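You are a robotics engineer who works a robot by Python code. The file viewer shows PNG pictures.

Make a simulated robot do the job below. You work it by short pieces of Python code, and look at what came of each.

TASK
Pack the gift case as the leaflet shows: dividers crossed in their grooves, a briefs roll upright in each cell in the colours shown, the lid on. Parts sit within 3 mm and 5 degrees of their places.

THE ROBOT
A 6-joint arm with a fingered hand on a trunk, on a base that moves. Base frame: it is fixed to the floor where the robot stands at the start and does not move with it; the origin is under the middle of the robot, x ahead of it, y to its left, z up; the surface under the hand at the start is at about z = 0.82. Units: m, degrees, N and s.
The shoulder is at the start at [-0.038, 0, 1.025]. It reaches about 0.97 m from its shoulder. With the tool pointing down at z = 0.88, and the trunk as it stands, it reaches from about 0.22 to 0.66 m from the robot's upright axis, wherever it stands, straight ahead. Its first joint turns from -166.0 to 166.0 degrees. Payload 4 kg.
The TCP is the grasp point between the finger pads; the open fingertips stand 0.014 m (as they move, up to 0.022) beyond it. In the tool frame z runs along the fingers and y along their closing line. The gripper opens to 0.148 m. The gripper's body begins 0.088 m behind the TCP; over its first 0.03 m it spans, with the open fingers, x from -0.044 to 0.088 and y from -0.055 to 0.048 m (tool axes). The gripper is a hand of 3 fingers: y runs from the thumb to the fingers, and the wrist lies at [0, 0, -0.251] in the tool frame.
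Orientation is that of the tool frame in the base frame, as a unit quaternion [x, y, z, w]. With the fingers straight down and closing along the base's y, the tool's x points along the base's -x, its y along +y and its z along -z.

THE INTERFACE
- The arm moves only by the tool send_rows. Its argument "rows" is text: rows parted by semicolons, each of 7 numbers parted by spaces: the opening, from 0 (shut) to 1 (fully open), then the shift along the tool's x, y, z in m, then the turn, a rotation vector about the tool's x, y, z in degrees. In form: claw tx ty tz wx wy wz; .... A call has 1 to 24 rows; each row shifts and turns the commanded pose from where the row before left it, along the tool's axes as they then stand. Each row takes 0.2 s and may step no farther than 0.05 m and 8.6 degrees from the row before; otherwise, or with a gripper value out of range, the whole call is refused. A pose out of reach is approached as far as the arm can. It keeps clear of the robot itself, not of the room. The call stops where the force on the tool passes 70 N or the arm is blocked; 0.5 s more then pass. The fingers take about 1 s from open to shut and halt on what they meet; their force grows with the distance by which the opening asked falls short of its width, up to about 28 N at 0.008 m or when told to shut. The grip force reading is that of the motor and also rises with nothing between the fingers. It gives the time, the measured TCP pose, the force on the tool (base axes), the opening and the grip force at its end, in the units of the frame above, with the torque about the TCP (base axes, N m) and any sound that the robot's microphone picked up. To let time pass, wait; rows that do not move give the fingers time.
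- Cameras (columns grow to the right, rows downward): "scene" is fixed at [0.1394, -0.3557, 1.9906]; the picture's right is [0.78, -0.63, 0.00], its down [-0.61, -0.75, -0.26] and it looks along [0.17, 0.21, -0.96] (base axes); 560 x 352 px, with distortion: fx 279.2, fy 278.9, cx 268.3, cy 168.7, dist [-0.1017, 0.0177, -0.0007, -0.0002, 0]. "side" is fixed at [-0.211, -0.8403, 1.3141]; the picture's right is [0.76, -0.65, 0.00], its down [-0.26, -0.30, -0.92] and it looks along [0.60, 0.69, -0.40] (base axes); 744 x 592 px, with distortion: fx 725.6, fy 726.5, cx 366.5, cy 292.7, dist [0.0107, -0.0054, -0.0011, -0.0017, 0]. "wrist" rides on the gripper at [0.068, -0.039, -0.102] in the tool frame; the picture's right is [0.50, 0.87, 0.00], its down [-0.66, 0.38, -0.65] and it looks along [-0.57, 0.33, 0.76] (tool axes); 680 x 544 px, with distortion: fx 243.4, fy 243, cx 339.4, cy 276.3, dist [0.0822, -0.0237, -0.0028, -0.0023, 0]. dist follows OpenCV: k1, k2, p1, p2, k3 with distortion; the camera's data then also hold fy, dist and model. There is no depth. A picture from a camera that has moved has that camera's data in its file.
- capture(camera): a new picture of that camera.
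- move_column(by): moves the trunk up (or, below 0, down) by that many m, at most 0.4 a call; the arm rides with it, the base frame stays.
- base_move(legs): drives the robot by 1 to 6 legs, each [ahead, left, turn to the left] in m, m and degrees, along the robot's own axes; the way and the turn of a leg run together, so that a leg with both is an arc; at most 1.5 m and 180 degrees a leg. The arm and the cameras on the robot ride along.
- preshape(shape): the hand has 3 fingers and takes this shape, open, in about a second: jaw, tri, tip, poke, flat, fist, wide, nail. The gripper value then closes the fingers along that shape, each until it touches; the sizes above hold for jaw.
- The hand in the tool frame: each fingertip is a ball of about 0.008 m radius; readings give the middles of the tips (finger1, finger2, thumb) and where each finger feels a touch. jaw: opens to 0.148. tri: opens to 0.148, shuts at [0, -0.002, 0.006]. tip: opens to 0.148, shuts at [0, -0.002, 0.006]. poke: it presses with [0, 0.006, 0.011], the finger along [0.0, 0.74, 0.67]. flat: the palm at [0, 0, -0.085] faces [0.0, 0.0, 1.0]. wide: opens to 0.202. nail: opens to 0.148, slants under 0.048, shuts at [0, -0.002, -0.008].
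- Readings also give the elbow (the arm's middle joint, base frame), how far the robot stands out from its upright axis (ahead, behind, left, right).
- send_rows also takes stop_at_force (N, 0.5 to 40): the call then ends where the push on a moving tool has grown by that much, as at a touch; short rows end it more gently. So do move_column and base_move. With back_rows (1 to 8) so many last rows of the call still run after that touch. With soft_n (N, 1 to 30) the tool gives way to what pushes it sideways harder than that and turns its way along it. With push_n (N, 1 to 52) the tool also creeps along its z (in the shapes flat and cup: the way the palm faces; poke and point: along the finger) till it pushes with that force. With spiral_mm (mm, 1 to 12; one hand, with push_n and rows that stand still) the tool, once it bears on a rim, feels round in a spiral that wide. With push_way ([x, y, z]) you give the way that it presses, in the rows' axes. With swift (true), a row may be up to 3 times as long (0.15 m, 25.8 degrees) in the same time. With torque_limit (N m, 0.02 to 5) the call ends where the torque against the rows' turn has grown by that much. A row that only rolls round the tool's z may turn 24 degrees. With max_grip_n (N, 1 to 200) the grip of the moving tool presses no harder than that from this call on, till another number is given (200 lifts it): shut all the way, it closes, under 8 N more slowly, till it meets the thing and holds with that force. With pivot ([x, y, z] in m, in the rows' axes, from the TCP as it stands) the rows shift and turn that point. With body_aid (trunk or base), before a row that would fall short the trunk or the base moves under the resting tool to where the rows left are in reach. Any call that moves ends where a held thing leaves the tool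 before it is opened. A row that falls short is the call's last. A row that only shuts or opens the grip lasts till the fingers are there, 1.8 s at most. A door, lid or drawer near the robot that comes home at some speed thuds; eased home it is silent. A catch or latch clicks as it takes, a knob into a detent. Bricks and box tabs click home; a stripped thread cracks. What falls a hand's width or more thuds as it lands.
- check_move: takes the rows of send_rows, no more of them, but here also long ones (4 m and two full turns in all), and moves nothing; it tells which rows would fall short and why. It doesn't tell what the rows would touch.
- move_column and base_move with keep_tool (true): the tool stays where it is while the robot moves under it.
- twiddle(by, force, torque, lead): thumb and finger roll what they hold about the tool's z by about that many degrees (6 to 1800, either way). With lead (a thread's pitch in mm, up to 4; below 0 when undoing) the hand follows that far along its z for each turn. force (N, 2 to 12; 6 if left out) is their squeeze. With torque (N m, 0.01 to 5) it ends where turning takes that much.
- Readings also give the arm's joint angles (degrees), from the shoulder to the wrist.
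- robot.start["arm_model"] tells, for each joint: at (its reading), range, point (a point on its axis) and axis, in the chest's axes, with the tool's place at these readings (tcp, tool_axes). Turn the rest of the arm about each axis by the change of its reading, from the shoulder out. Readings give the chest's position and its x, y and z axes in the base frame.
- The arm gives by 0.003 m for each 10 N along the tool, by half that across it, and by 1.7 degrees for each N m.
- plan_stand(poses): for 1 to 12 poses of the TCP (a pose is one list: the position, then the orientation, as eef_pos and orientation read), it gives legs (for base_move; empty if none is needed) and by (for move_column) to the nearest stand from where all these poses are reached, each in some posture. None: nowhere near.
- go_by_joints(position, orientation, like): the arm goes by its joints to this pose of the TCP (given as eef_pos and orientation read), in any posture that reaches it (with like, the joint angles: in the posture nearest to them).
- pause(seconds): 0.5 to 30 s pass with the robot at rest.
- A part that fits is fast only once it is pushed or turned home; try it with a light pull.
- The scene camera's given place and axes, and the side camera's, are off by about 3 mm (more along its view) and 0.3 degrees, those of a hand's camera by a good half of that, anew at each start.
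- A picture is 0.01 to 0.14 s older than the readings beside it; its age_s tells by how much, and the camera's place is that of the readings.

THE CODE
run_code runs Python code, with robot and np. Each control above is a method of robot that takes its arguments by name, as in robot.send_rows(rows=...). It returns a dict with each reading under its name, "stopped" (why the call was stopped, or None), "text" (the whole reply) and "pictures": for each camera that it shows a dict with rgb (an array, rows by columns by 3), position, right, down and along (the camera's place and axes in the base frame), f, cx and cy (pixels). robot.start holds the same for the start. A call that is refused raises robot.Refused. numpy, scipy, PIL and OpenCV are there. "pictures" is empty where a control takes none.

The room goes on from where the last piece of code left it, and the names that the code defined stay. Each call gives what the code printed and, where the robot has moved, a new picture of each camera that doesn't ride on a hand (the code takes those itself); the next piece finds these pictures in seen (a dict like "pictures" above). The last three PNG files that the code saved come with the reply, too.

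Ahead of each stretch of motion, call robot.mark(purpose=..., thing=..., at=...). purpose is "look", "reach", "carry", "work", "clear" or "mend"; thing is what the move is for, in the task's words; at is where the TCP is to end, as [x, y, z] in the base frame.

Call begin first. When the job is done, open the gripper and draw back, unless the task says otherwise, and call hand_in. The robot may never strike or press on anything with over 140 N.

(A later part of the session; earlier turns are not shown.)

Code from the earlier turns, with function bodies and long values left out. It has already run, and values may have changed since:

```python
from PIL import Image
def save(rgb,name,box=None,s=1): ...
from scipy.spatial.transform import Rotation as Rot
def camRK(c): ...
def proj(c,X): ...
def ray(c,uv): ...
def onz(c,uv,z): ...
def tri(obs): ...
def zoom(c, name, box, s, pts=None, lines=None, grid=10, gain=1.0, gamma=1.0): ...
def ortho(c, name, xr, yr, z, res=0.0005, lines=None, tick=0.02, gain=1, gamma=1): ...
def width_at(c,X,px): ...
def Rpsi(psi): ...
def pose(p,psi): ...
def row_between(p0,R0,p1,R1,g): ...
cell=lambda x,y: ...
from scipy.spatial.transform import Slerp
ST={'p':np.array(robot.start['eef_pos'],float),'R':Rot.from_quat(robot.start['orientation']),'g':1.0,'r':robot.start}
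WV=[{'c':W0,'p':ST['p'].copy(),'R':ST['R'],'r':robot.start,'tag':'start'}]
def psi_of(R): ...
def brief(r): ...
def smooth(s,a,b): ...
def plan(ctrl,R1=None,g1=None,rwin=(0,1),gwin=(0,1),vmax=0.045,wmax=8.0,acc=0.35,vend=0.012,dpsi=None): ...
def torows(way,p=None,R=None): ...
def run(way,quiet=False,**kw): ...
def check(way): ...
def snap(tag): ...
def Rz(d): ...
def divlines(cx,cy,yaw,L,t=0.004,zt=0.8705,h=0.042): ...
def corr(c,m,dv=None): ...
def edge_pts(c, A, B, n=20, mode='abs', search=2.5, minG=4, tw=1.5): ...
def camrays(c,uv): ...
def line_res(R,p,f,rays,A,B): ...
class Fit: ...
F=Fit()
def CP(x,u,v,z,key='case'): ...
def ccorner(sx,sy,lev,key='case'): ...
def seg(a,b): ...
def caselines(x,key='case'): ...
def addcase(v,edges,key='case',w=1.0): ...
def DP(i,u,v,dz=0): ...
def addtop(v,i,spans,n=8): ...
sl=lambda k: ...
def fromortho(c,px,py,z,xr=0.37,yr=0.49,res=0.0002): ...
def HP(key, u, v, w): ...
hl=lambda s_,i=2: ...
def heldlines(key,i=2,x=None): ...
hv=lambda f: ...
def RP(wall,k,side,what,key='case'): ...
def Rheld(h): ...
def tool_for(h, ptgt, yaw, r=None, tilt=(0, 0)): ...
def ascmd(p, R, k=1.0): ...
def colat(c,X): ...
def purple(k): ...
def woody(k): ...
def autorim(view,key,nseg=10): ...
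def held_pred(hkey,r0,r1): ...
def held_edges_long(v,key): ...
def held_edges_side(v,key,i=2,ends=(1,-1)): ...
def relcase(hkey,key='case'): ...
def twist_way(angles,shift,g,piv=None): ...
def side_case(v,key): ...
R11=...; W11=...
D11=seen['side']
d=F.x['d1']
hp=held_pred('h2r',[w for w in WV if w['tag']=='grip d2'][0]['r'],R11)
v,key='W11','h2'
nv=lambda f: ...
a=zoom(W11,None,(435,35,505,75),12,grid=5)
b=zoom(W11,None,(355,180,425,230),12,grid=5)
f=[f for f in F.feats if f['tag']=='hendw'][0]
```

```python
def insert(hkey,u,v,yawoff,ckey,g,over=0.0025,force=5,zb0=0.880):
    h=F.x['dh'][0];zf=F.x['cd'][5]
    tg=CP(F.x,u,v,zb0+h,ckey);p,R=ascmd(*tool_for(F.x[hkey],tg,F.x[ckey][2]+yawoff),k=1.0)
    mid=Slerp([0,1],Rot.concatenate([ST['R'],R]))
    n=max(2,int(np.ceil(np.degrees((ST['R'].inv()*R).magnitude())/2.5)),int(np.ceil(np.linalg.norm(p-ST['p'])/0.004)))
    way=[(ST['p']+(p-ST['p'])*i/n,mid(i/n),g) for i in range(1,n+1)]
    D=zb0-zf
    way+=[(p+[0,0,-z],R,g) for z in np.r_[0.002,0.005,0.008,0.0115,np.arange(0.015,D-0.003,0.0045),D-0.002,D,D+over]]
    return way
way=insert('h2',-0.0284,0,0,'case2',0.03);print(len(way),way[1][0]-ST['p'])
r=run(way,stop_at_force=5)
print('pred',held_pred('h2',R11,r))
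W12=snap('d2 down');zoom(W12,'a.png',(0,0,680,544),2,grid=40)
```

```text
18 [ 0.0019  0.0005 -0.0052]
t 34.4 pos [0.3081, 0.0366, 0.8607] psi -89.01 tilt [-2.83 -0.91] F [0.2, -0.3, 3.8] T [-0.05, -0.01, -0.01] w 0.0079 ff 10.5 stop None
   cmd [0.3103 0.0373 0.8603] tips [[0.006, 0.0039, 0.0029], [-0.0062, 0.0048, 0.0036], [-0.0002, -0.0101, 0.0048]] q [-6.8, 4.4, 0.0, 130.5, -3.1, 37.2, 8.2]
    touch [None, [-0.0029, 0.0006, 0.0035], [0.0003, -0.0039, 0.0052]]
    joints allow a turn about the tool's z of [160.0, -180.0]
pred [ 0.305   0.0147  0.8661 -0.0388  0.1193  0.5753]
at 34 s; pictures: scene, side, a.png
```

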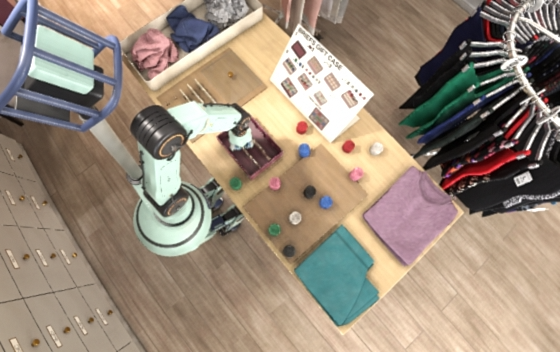

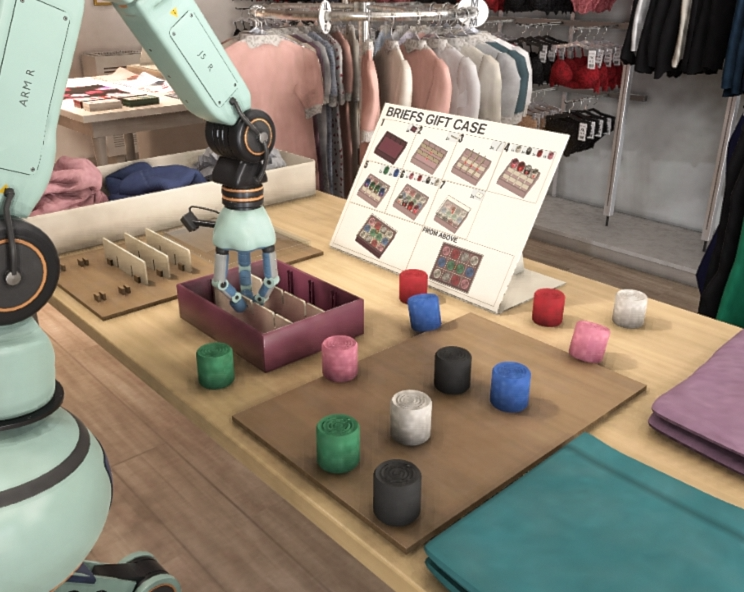

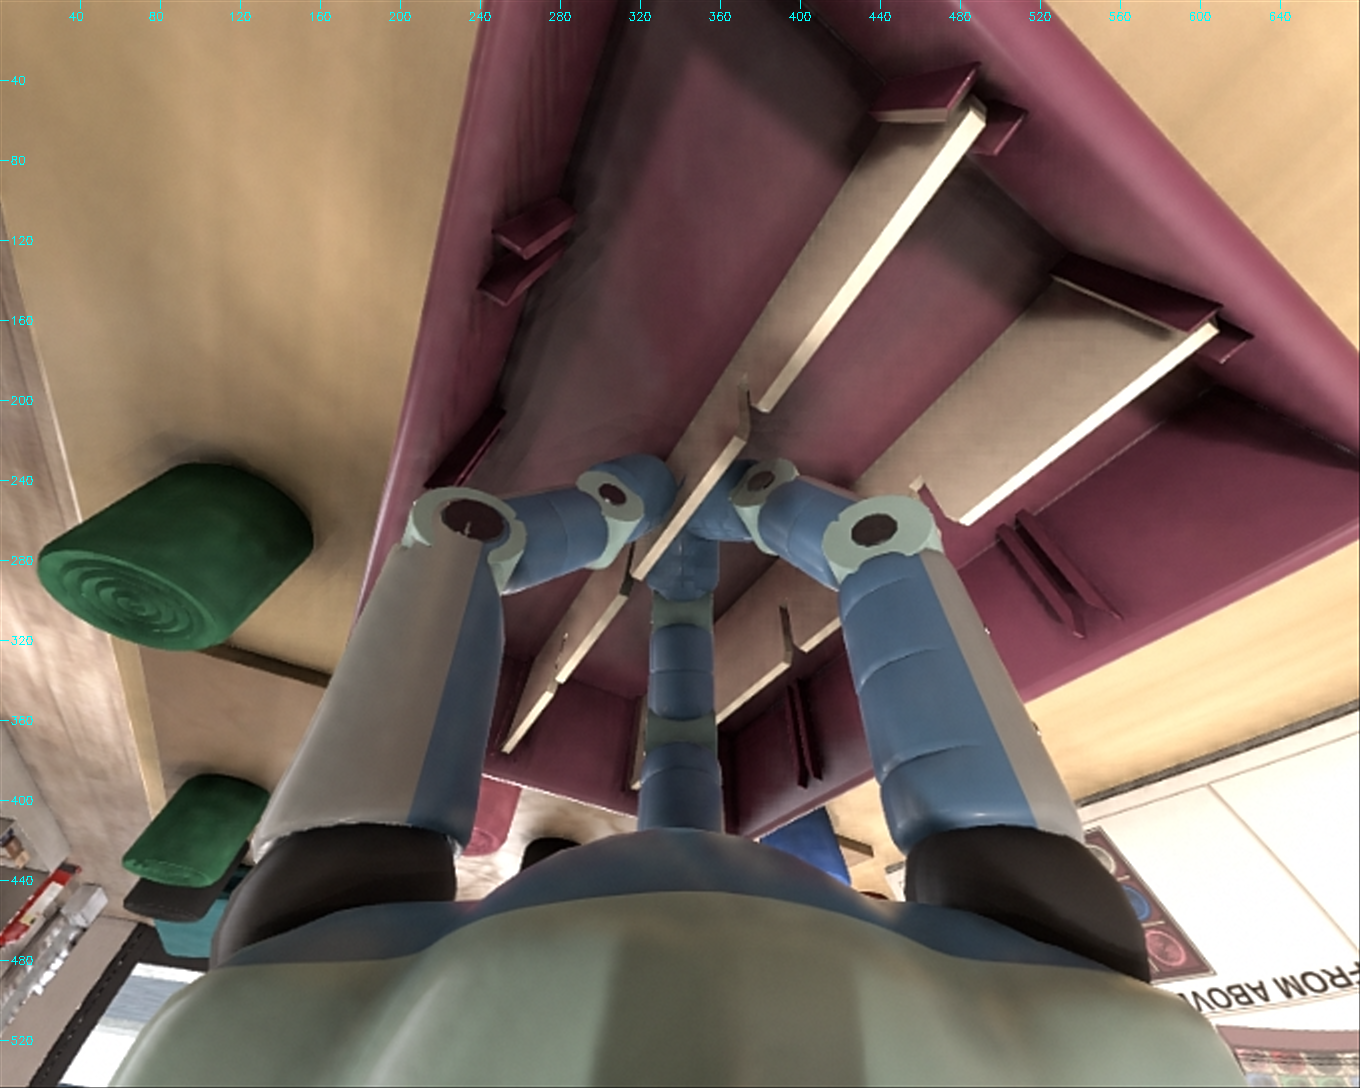

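```python
def fetch_short(i,cy,g_rel):
    p=ST['p'].copy()
    robot.mark(purpose='clear',thing='divider',at=[p[0],p[1],0.92])
    run([(ST['p'],ST['R'],g_rel)],quiet=True)
    d=F.x['d%d'%i];gp=np.array([d[0],cy,0])+Rz(d[2])@np.array([0.0025,0.0,0.8655]);print(gp)
    robot.mark(purpose='reach',thing='short divider %d'%(i-1),at=list(gp))
    o=ST['R'].apply([0,0.001,0])
    way=plan([[p[0]+o[0],p[1]+o[1],0.895],[p[0],p[1]+0.01,0.95],[gp[0],gp[1]-0.02,0.96],[gp[0],gp[1],0.91],gp],Rpsi(-90+d[2]),0.2,rwin=(0.08,0.85),gwin=(0.1,0.6),vmax=0.045,acc=0.25)
    assert check(way)
    r=run(way)
    if r['stopped'] or np.linalg.norm(r['contact_force'])>3 or np.linalg.norm(np.array(r['eef_pos'])-gp)>0.004: return r
    r=run([(ST['p'],ST['R'],0.03)],max_grip_n=10)
    return r
r=fetch_short(2,0.3494,0.16);R13=r
W13=snap('grip s1');zoom(W13,'a.png',(0,0,680,544),2,grid=40);
```

```text
[0.2557 0.3494 0.8655]
15 rows: every row is in reach
t 38.9 pos [0.2548, 0.3488, 0.8646] psi -89.51 tilt [0.08 0.08] F [0.5, -0.3, 0.1] T [-0.01, -0.01, 0.01] w 0.0284 ff 0.1 stop None
   cmd [0.2557 0.3494 0.8655] tips [[0.0189, 0.0112, 0.0077], [-0.0188, 0.0107, 0.006], [-0.0001, -0.0222, 0.0062]] q [-52.2, 18.6, 0.0, 112.6, -12.8, 42.7, 60.5]
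    joints allow a turn about the tool's z of [110.0, -230.0]
t 40.2 pos [0.2547, 0.3488, 0.8648] psi -89.51 tilt [0.16 0.16] F [-0.6, 0.2, 0.3] T [0.01, 0.01, -0.02] w 0.0066 ff 9.0 stop None
   cmd [0.2557 0.3494 0.8655] tips [[0.0064, 0.0052, 0.0033], [-0.0068, 0.0052, 0.0038], [0.0001, -0.0086, 0.0052]] q [-52.2, 18.5, 0.0, 112.6, -12.8, 42.7, 60.5]
    mean force [-0.25, -0.03, 0.11]
    touch [[0.004, 0.0012, 0.0035], [-0.0037, 0.001, 0.0035], [0.0001, -0.004, 0.005]]
    joints allow a turn about the tool's z of [110.0, -230.0]
at 40 s; pictures: scene, side, a.png
```

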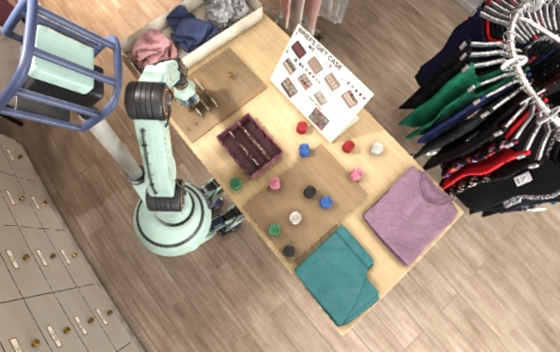

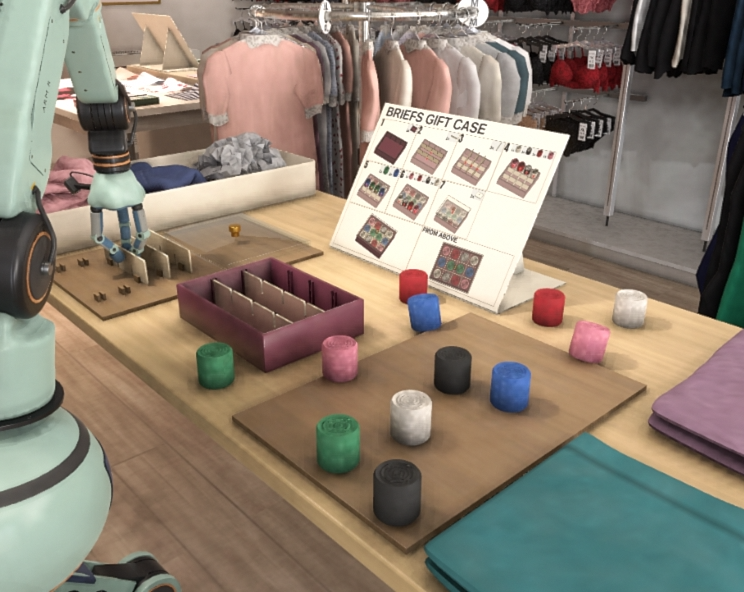

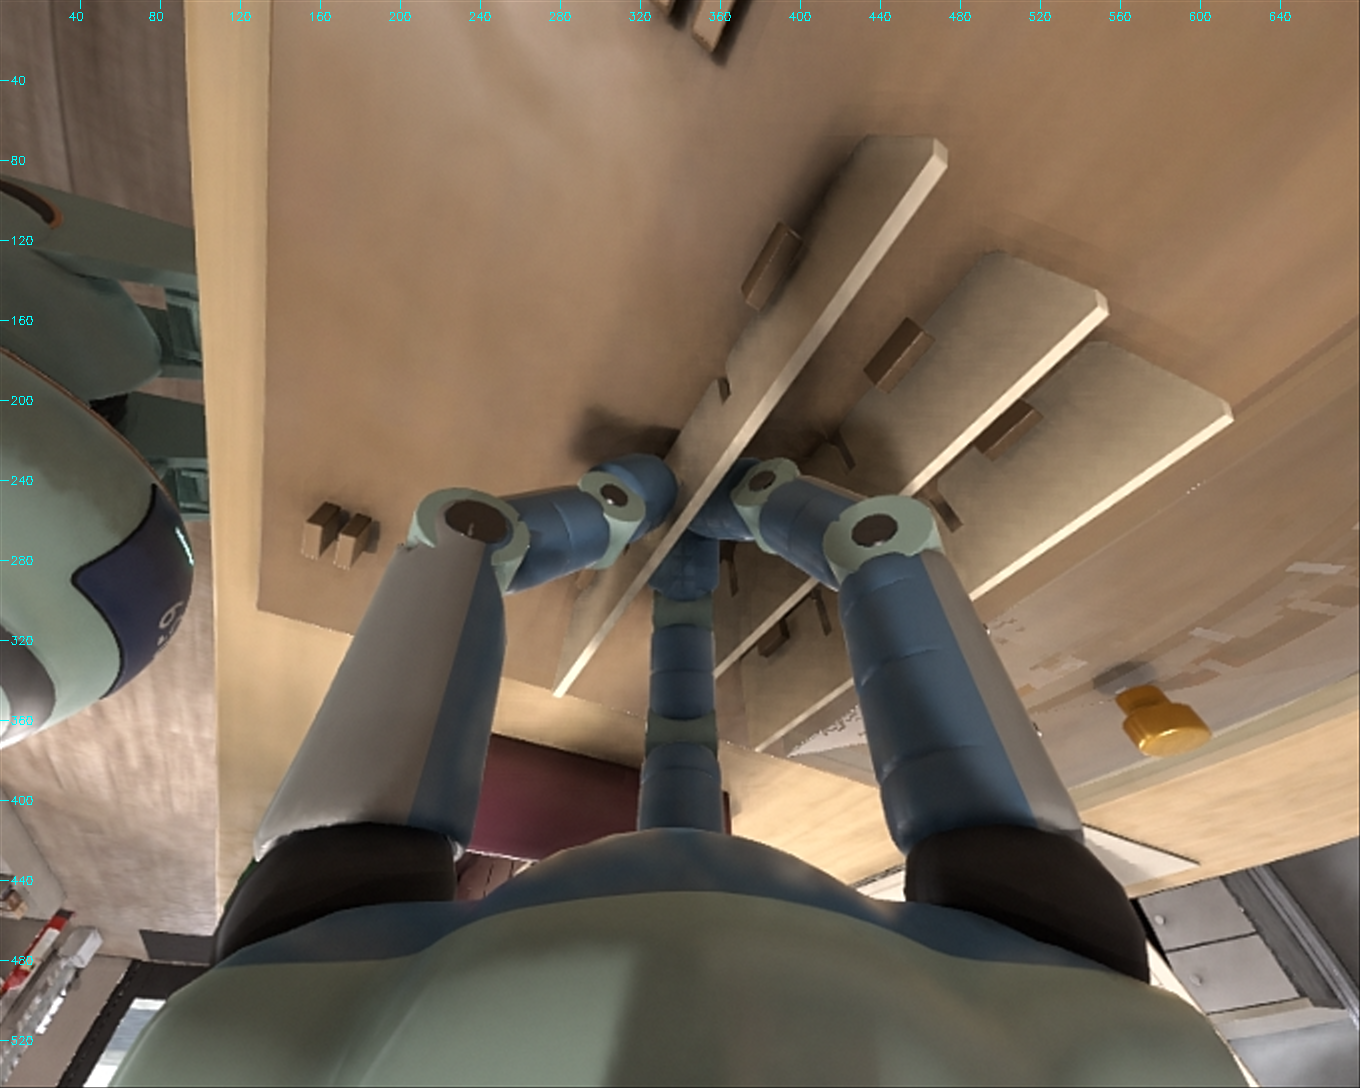

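```python
def carry_short(v,ckey,n,tilt=3.0):
    tg=CP(F.x,0.0,v-0.002,0.922,ckey)
    robot.mark(purpose='carry',thing='short divider %d'%n,at=[tg[0],tg[1],0.863])
    p=ST['p'];R=Rpsi(-180+F.x[ckey][2])*Rot.from_euler('x',tilt,degrees=True)
    way=plan([[p[0],p[1],0.90],[p[0],p[1],0.955],[tg[0],tg[1]+0.01,0.96],tg],R,0.03,rwin=(0.17,0.95),vmax=0.04,acc=0.2)
    assert check(way)
    return run(way)
R14=carry_short(-0.0568,'case2',1)
W14=snap('s1 over case');zoom(W14,'a.png',(0,0,680,544),2,grid=40);
```

```text
20 rows: every row is in reach
t 44.7 pos [0.3333, -0.0435, 0.9222] psi -179.78 tilt [0.34 3.09] F [-1.0, 0.0, -0.6] T [0.0, -0.03, -0.02] w 0.0069 ff 6.9 stop None
   cmd [ 0.3348 -0.0436  0.922 ] tips [[0.0064, 0.0052, 0.0033], [-0.0058, 0.0053, 0.0039], [0.0, -0.0102, 0.0051]] q [9.8, -1.0, 0.0, 124.8, 6.9, 45.9, 75.3]
    touch [[0.0029, 0.0022, 0.0039], [-0.0034, 0.0019, 0.0047], [0.0002, -0.0039, 0.0045]]
    joints allow a turn about the tool's z of [90.0, -240.0]
at 45 s; pictures: scene, side, a.png
```

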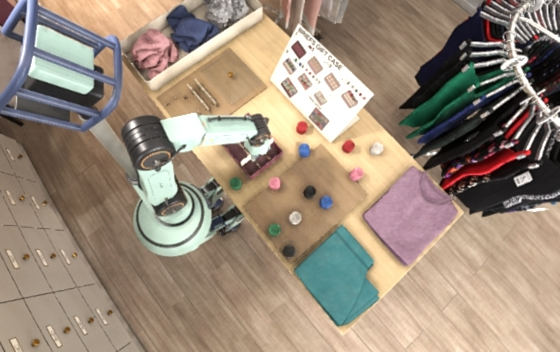

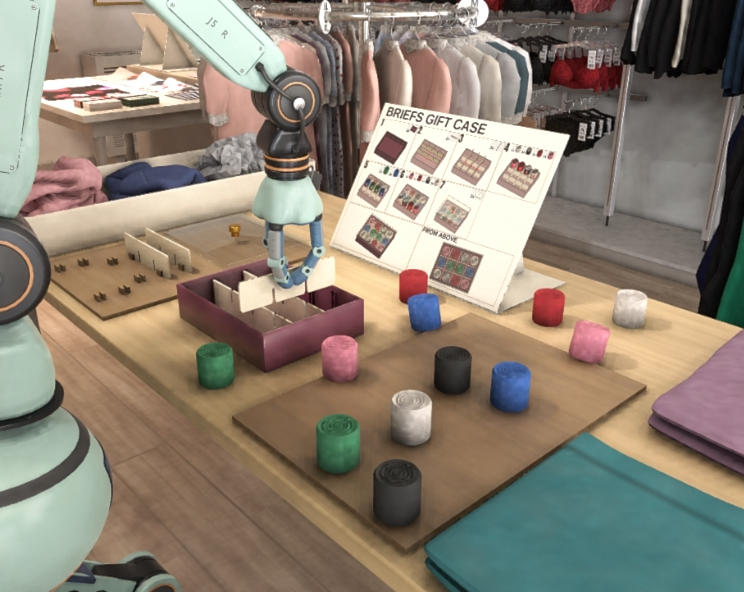

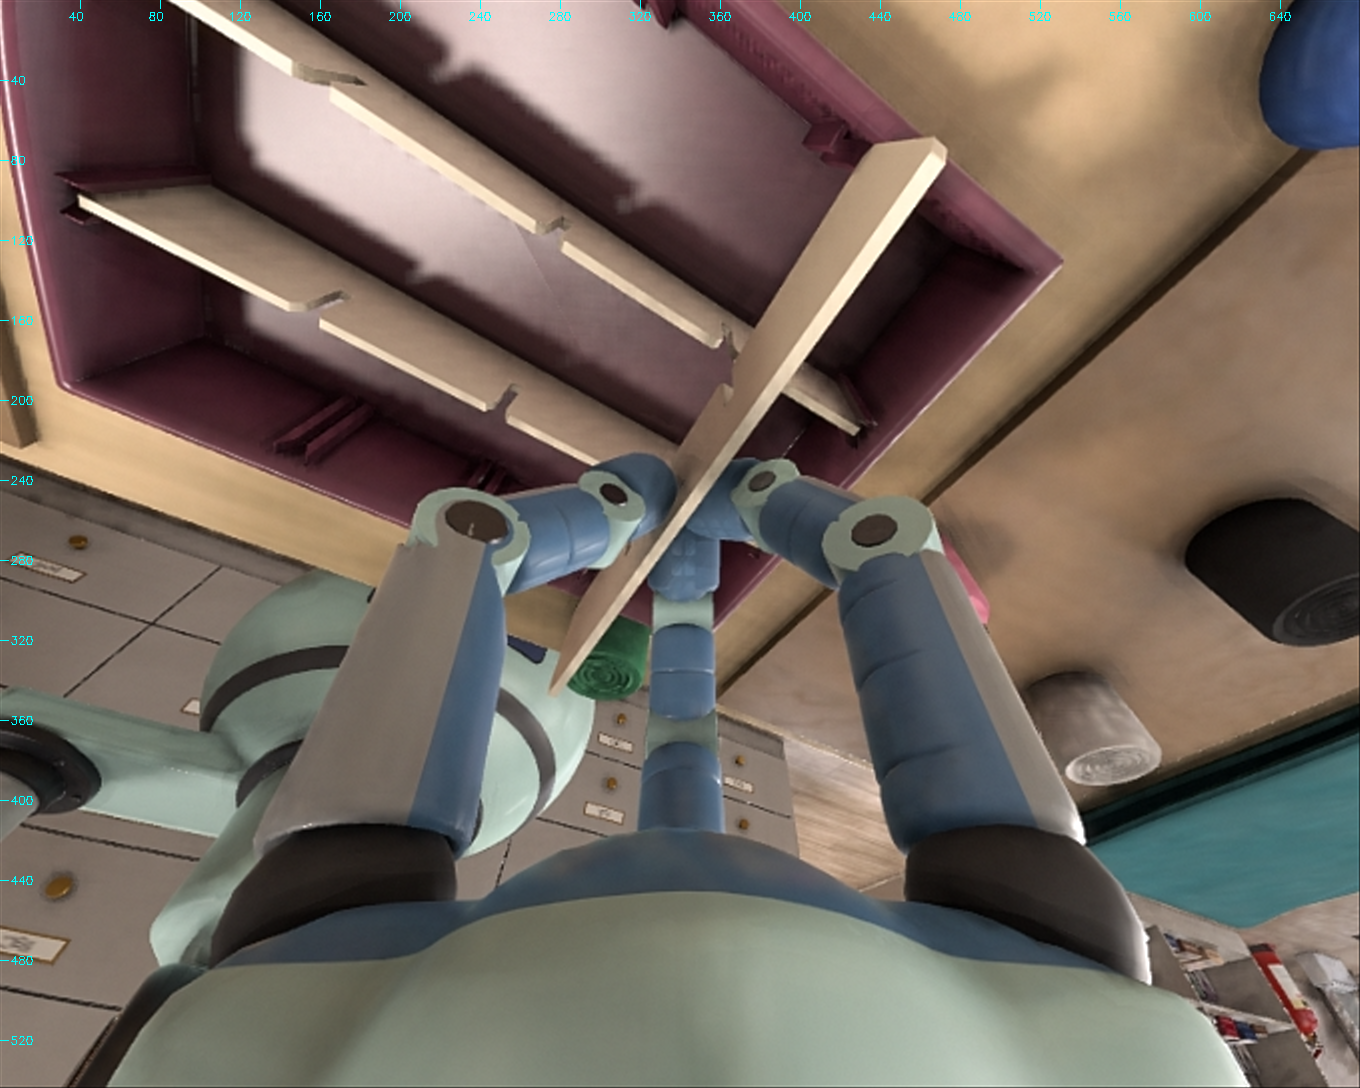

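```python
def fit_short(n,W,D,r,rg,i,cy,ckey,extra=None):
    v,dv,key='Ws%d'%n,'Ds%d'%n,'s%d'%n
    F.view(v,W,'wm');F.view(dv,D,'dm',False)
    print(autorim(v,ckey))
    d=F.x['d%d'%i];F.x['tmp']=np.array([d[0],cy,F.x['dd'][0],0,0,d[2]]);hp=held_pred('tmp',rg,r);F.x.pop('tmp');hp[3:5]=0;print('pred',hp)
    F.par(key,hp,[0.002]*3+[2,5,2]);Q=Rz(hp[5]);M=lambda *a:tuple(Q@np.array(a,float))
    for a,b in [(0.035,0.078),(-0.075,-0.025)]:
        for s_ in(-1,1): F.edge(v,seg(HP(key,s_,a,0),HP(key,s_,b,0)),(0,1),mode=M(-s_,0,0) if s_==1 or a>0 else 'abs',n=10,tag='htop')
    F.edge(v,seg(HP(key,-1,0.04,1),HP(key,-1,0.075,1)),(0,1),mode=M(1,0,0),n=12,tag='hbot')
    F.edge(v,seg(HP(key,-1,-0.075,1),HP(key,-1,-0.055,1)),(0,1),mode=M(1,0,0),n=6,tag='hbot')
    F.edge(v,seg(HP(key,-1,hl(1,3),0.25),HP(key,-1,hl(1,3),0.8)),(0,1),mode=M(0,-1,0),n=8,tag='hendw')
    F.edge(dv,seg(HP(key,1,-0.075,1),HP(key,1,0.075,1)),(0,1),mode=(0,0,1),n=20,tag='hbot')
    F.edge(dv,seg(HP(key,-1,hl(-1,3),0.15),HP(key,-1,hl(-1,3),0.8)),(0,1),mode=M(0,1,0),n=8,tag='hend')
    F.edge(dv,seg(HP(key,1,hl(1,3),0.1),HP(key,1,hl(1,3),0.8)),(0,1),mode='abs',n=8,tag='hend')
    F.edge(dv,seg(HP(key,-1,-0.075,0),HP(key,-1,-0.05,0)),(0,1),mode=(0,0,-1),n=6,tag='htop')
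    nv=lambda f:f['view'] in(v,dv)
    for it in range(3):
        F.measure([5,3,2][it],only=nv)
        F.solve(['v_'+v,key,ckey],only=lambda f:nv(f) or (f['view'] in('W11','D9') and f['tag'][0]!='h' and ckey=='case2'),show=it==2)
    F.report(nv);relcase2(key,ckey)
    F.show(v,'a.png',(230,30,560,370),3.5,lines=heldlines(key,3)+caselines(F.x,ckey)[3:],gamma=0.8,grid=20)
    q=proj(F.cam(dv),F.x[key][:3]);F.show(dv,'b.png',(q[0]-65,q[1]-35,q[0]+65,q[1]+60),9,lines=heldlines(key,3))
def relcase2(hkey,key):
    for nm,w in(('top',0),('bottom',1)):
        print(nm,[np.round(Rz(-F.x[key][2])@(HP(hkey,0,v,w)(F.x)-[*F.x[key][:2],0]),4) for v in(-0.08,0,0.08)])
F.x['dd'][3]=F.x0['dd'][3]=0.0833
D14=seen['side']
fit_short(1,W14,D14,R14,R13,2,0.3494,'case2')
```

```text
13
pred [  0.3339  -0.0423   0.9274   0.       0.     -89.3739]
v_Ws1 [ 0.0001 -0.0006  0.0001  0.001   0.0001 -0.    ] +- [0.0002 0.0002 0.0001 0.0007 0.0007 0.0007]
s1 [  0.3344  -0.0416   0.9289  -0.8665  -1.6483 -90.0629] +- [0.0002 0.0001 0.0002 0.1768 0.1307 0.072 ]
case2 [0.3341 0.0152 0.7743] +- [0.0001 0.0001 0.0559]
Ws1 rim 4 0.08 0.02 | Ws1 rim 4 0.10 0.02 | Ws1 rim 4 -0.37 0.09 | Ws1 rim 4 -0.53 0.09 | Ws1 rim 4 -0.11 0.08 | Ws1 rim 4 -0.05 0.10 | Ws1 rim 4 0.03 0.09 | Ws1 rim 4 -0.06 0.05 | Ws1 rim 4 -0.11 0.01 | Ws1 rim 4 0.03 0.03 | Ws1 rim 4 0.08 0.06 | Ws1 rim 4 0.17 0.03 | Ws1 rim 4 0.27 0.05 | Ws1 htop 10 0.05 0.03 | Ws1 htop 10 -0.03 0.03 | Ws1 htop 10 -0.00 0.03 | Ws1 htop 10 -0.03 0.05 | Ws1 hbot 12 0.01 0.03 | Ws1 hbot 5 -0.04 0.10 | Ws1 hendw 8 -0.01 0.04 | Ds1 hbot 20 -0.00 0.28 | Ds1 hend 8 -0.40 0.22 | Ds1 hend 8 0.37 0.05 | Ds1 htop 6 0.04 0.35 | 
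top [array([-0.0805, -0.0556,  0.9301]), array([-0.0005, -0.0568,  0.9289]), array([ 0.0795, -0.058 ,  0.9277])]
bottom [array([-0.0811, -0.0569,  0.8864]), array([-0.0012, -0.0581,  0.8852]), array([ 0.0788, -0.0592,  0.884 ])]
at 45 s; pictures: a.png, b.png
```

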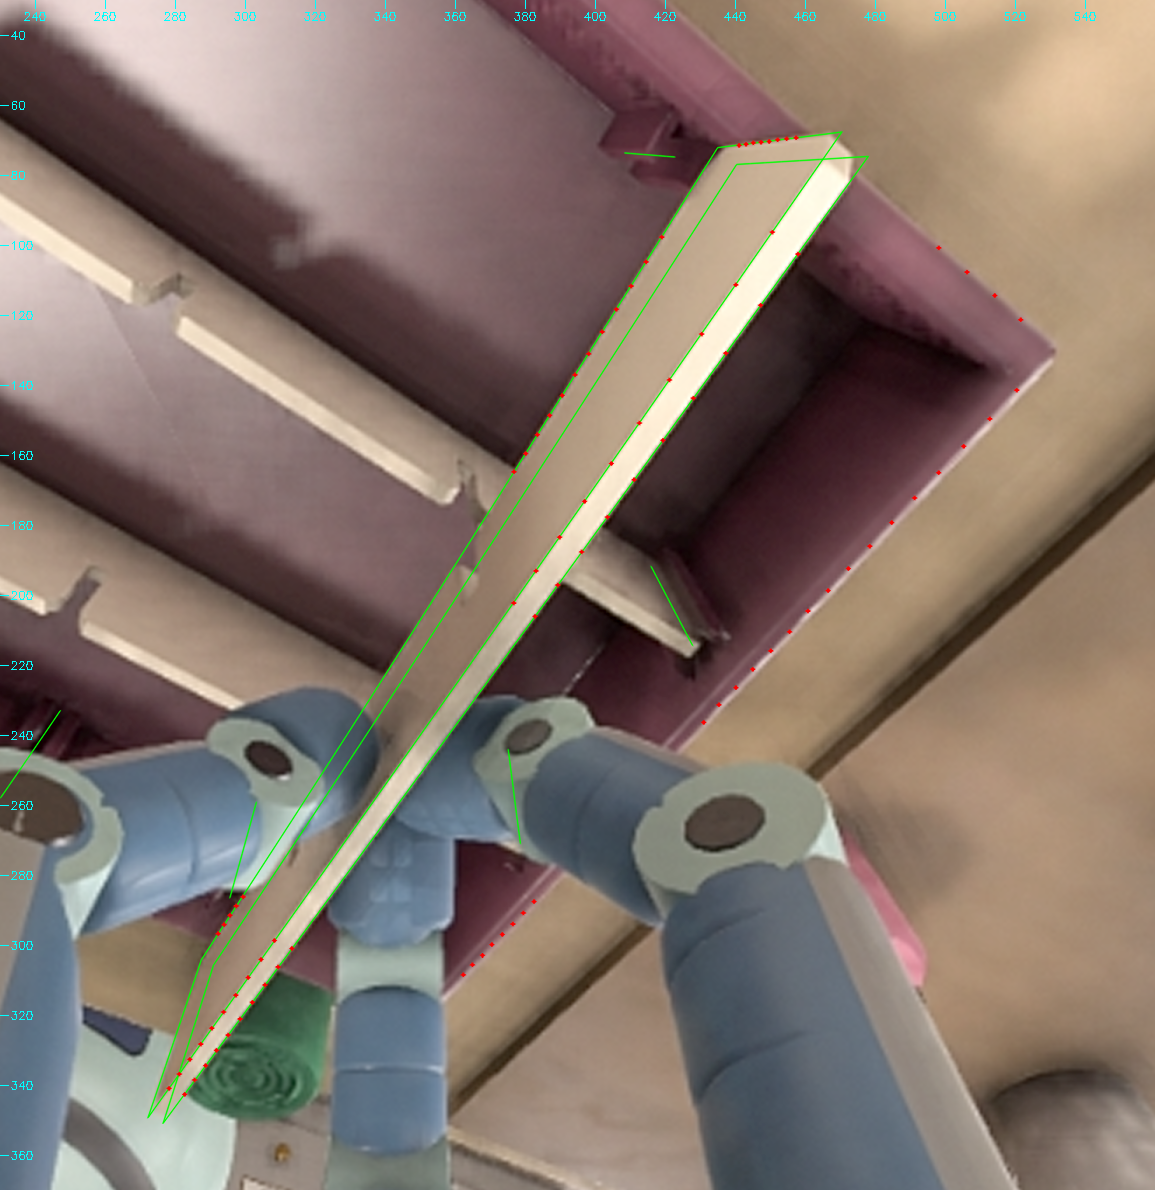

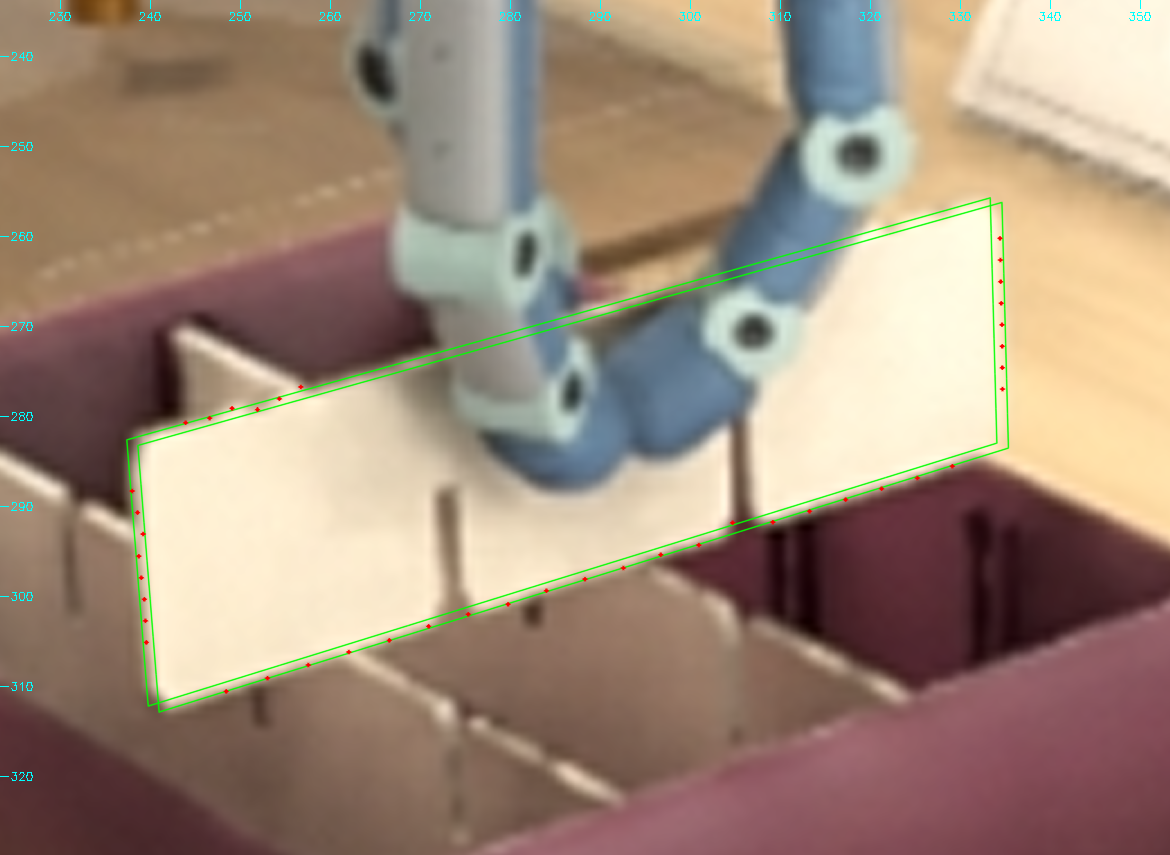

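```python
F.solve(['v_Ws1','s1','v_W11','h2','case2','dm2','dd','dh','h1','h1b','v_W3','v_W4','wm','dm','case','cd','rib'],show=['s1','case2','dd','dh','wm','dm','cd','v_Ws1'])
F.report(lambda f:f['view'] in('Ws1','Ds1'));relcase2('s1','case2')
```

```text
v_Ws1 [-0.     -0.0003  0.      0.0007  0.0001  0.0001] +- [0.0002 0.0002 0.0002 0.0007 0.0007 0.0007]
s1 [  0.3347  -0.0413   0.9287  -0.8862  -1.6331 -90.0818] +- [0.0003 0.0002 0.0007 0.198  0.1568 0.0792]
case2 [0.3341 0.0155 0.7747] +- [0.0002 0.0002 0.0661]
dd [0.8699 0.0031 0.1118 0.0828 0.0567] +- [0.0007 0.     0.0002 0.0002 0.0001]
dh [0.0437 0.0035] +- [0.0003 0.001 ]
wm [ 0.0004 -0.0021  0.0005  0.0042  0.0012  0.001 ] +- [0.0001 0.0005 0.0006 0.0004 0.0004 0.0004]
dm [-0.0024  0.0007 -0.0026  0.0006 -0.004  -0.0024] +- [0.0015 0.0014 0.0017 0.0012 0.0014 0.0009]
cd [0.0894 0.1177 0.8746 0.8179 0.0059 0.825 ] +- [0.0001 0.0001 0.0007 0.0007 0.0004 0.0009]
Ws1 rim 4 0.08 0.03 | Ws1 rim 4 0.10 0.02 | Ws1 rim 4 -0.15 0.09 | Ws1 rim 4 -0.52 0.09 | Ws1 rim 4 -0.11 0.08 | Ws1 rim 4 -0.03 0.10 | Ws1 rim 4 0.05 0.09 | Ws1 rim 4 -0.04 0.05 | Ws1 rim 4 -0.08 0.01 | Ws1 rim 4 0.01 0.03 | Ws1 rim 4 0.07 0.06 | Ws1 rim 4 0.16 0.03 | Ws1 rim 4 0.25 0.05 | Ws1 htop 10 0.04 0.03 | Ws1 htop 10 -0.02 0.03 | Ws1 htop 10 0.01 0.03 | Ws1 htop 10 -0.01 0.05 | Ws1 hbot 12 0.02 0.03 | Ws1 hbot 5 -0.01 0.10 | Ws1 hendw 8 0.06 0.04 | Ds1 hbot 20 0.02 0.28 | Ds1 hend 8 0.01 0.22 | Ds1 hend 8 0.19 0.05 | Ds1 htop 6 0.05 0.35 | 
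top [array([-0.0802, -0.0556,  0.93  ]), array([-0.0002, -0.0568,  0.9287]), array([ 0.0798, -0.058 ,  0.9275])]
bottom [array([-0.0809, -0.0568,  0.8863]), array([-0.0009, -0.058 ,  0.885 ]), array([ 0.0791, -0.0592,  0.8838])]
at 45 s; pictures: none, as the robot has not moved
```

```python
way=insert('s1',0,-0.0567,-90,'case2',0.03,over=0.003);print(len(way),way[1][0]-ST['p'])
r=run(way,stop_at_force=5)
print('pred',held_pred('s1',R14,r))
W15=snap('s1 down');zoom(W15,'a.png',(0,0,680,544),2,grid=40);
```

```text
18 [ 0.0003  0.0003 -0.0051]
t 48.4 pos [0.3333, -0.0444, 0.8698] psi -178.78 tilt [0.86 4.7 ] F [0.6, -0.1, 0.0] T [-0.02, 0.02, 0.02] w 0.0056 ff 6.7 stop stopped in row 16: the force on the tool changed by as much as was asked; the commanded pose now lies on the row's line, as far along as the tool got
   cmd [ 0.3333 -0.0444  0.8698] tips [[0.0064, 0.0052, 0.0033], [-0.0058, 0.0053, 0.0039], [0.0, -0.0098, 0.0057]] q [10.7, 4.9, 0.0, 128.1, 11.4, 36.9, 69.1]
    touch [None, [-0.0263, 0.0139, -0.0014], [-0.0005, -0.0032, 0.0047]]
    joints allow a turn about the tool's z of [100.0, -240.0]
    stopped in row 16 the force on the tool changed by as much as was asked; the commanded pose now lies on the row's line, as far along as the tool got
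pred [  0.3346  -0.0423   0.8764  -0.2764  -0.0327 -89.0575]
at 48 s; pictures: scene, side, a.png
```

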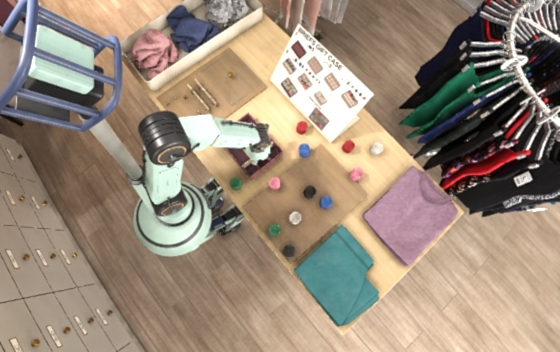

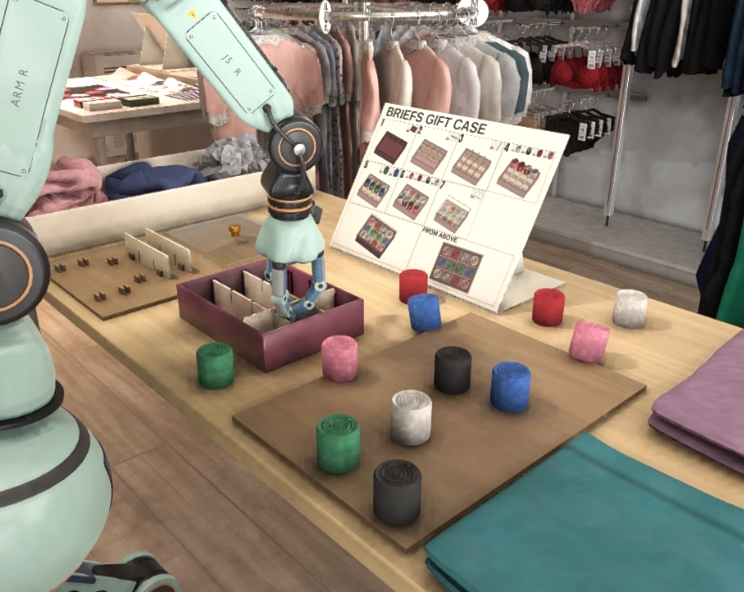

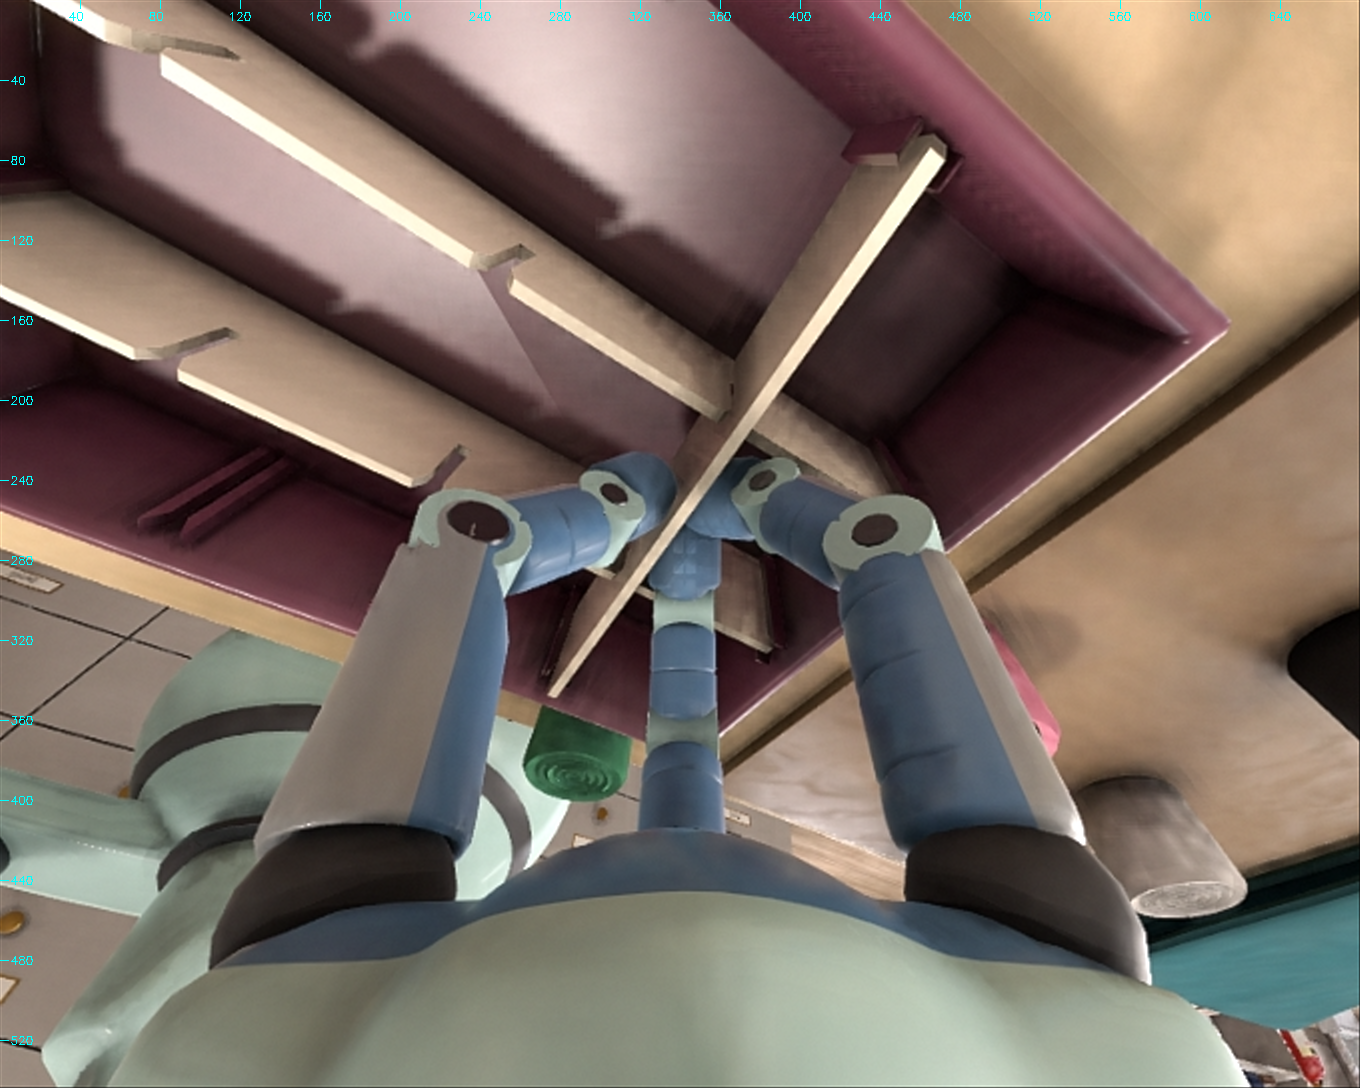

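```python
def release_short():
    p=ST['p'].copy();R=ST['R'];o=R.apply([0,0.0015,0]);o[2]=0
    robot.mark(purpose='clear',thing='short divider',at=[p[0],p[1],p[2]+0.025])
    return run([(p+o*0.5+[0,0,0.002],R,0.10),(p+o+[0,0,0.006],R,0.13),(p+o+[0,0,0.013],R,0.16),(p+o+[0,0,0.023],R,0.2)])
r=release_short()
W16=snap('s1 released');zoom(W16,'a.png',(0,0,680,544),2,grid=40);
```

```text
t 49.6 pos [0.3332, -0.0453, 0.8949] psi -178.78 tilt [0.98 4.71] F [0.1, 0.0, -0.4] T [0.01, 0.04, 0.02] w 0.0289 ff 0.1 stop None
   cmd [ 0.3333 -0.0459  0.8928] tips [[0.0205, 0.0111, 0.0055], [-0.0205, 0.011, 0.0058], [0.0003, -0.0226, 0.0062]] q [11.3, 2.1, 0.0, 126.9, 10.6, 40.9, 69.6]
    joints allow a turn about the tool's z of [100.0, -240.0]
at 50 s; pictures: scene, side, a.png
```

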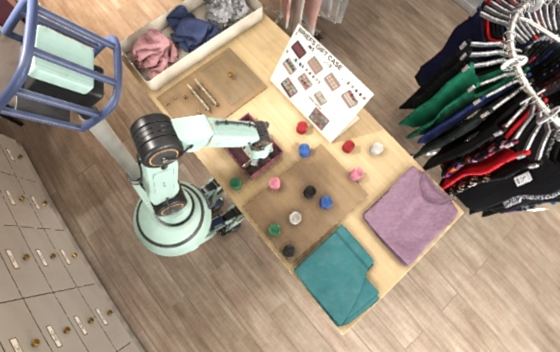

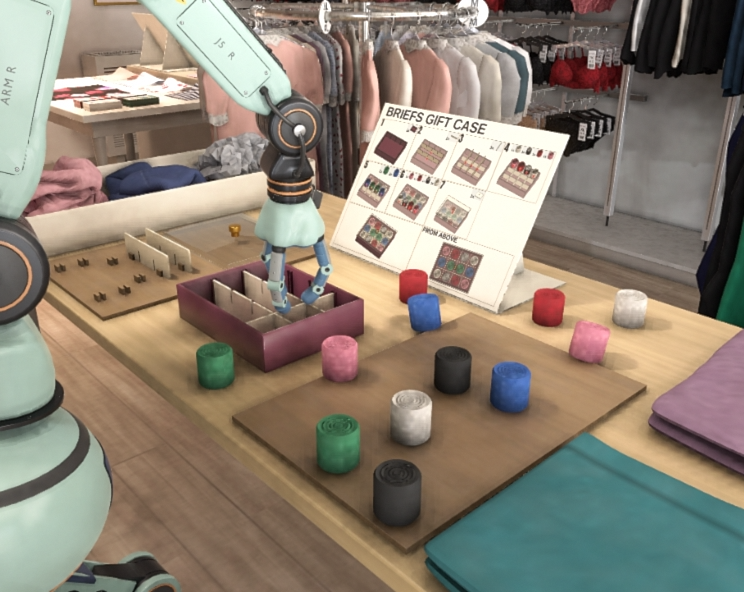

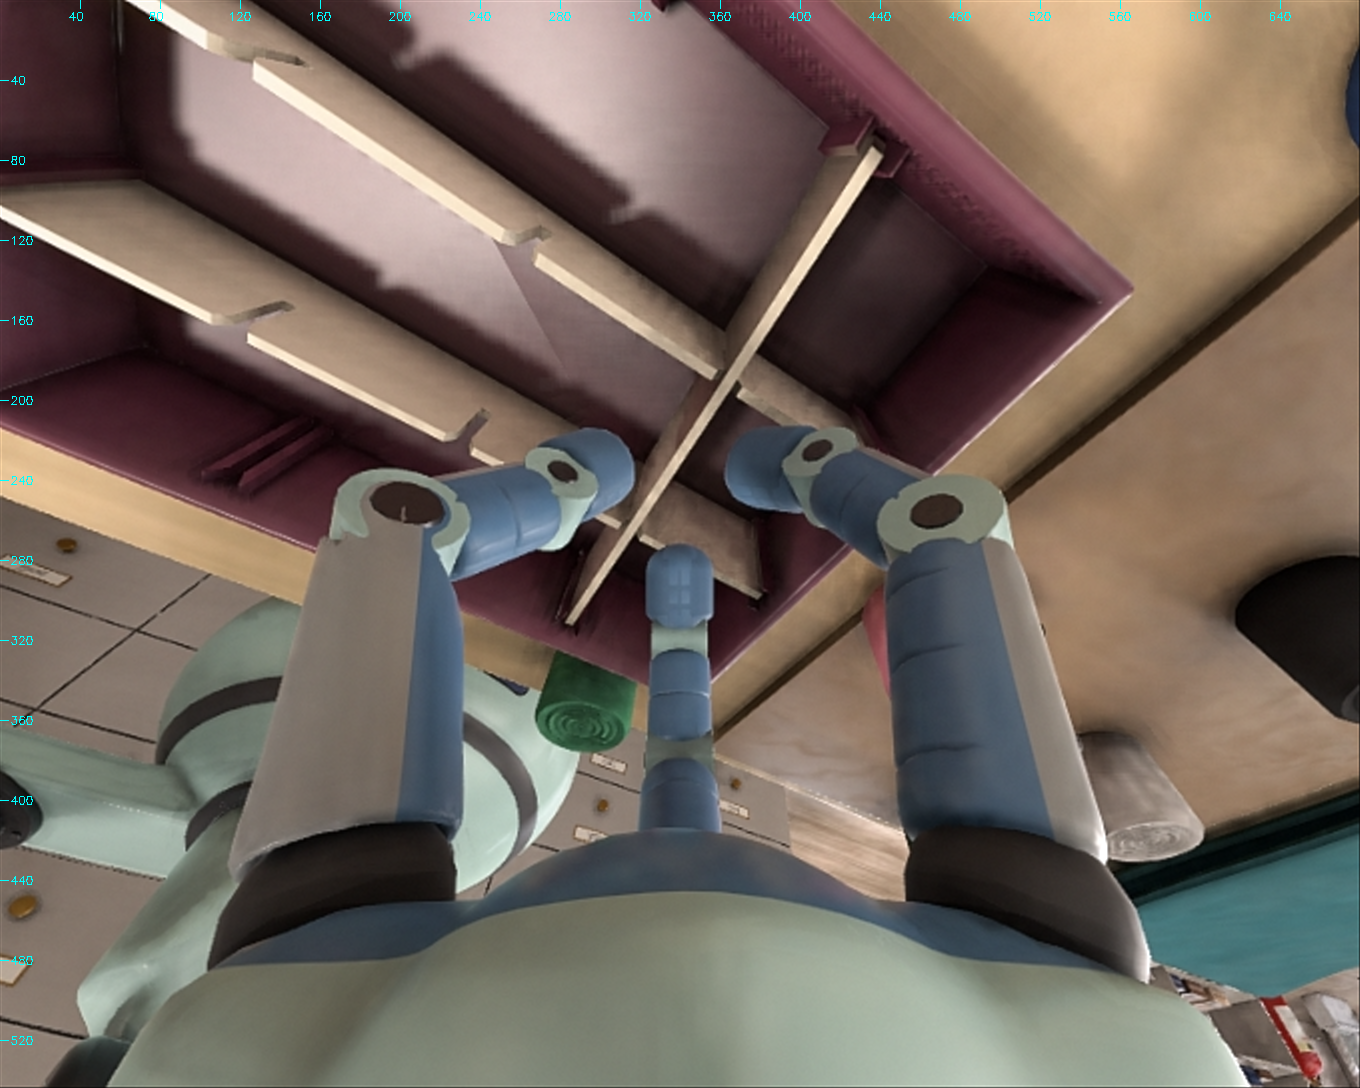

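```python
def gridlines(key,zt=0.8685,shorts=(-1,0,1)):
    o=[]
    for u in(-0.02835,0.02835):
        for e in(-0.0015,0.0015): o.append([CP(F.x,u+e,-0.11,zt,key),CP(F.x,u+e,0.11,zt,key)])
    for k in shorts:
        for e in(-0.0015,0.0015): o.append([CP(F.x,-0.081,k*0.0567+e,zt,key),CP(F.x,0.081,k*0.0567+e,zt,key)])
    return o
zoom(corr(W16,F.x['wm']),'a.png',(100,20,500,340),3.3,lines=gridlines('case2',shorts=(-1,)),grid=20);
def fetch_short(i,cy,z=0.868):
    p=ST['p'].copy()
    d=F.x['d%d'%i];gp=np.array([d[0],cy,0])+Rz(d[2])@np.array([0.0025,0.0,z]);print(gp)
    robot.mark(purpose='reach',thing='short divider %d'%(i-1),at=list(gp))
    way=plan([[p[0],p[1]+0.01,0.945],[gp[0],gp[1]-0.02,0.96],[gp[0],gp[1],0.91],gp],Rpsi(-90+d[2]),0.2,rwin=(0.02,0.85),gwin=(0.1,0.6),vmax=0.045,acc=0.25)
    assert check(way)
    r=run(way)
    if r['stopped'] or np.linalg.norm(r['contact_force'])>3 or np.linalg.norm(np.array(r['eef_pos'])-gp)>0.004: raise RuntimeError('look')
    return run([(ST['p'],ST['R'],0.03)],max_grip_n=10)
```

```text
at 50 s; pictures: a.png
```

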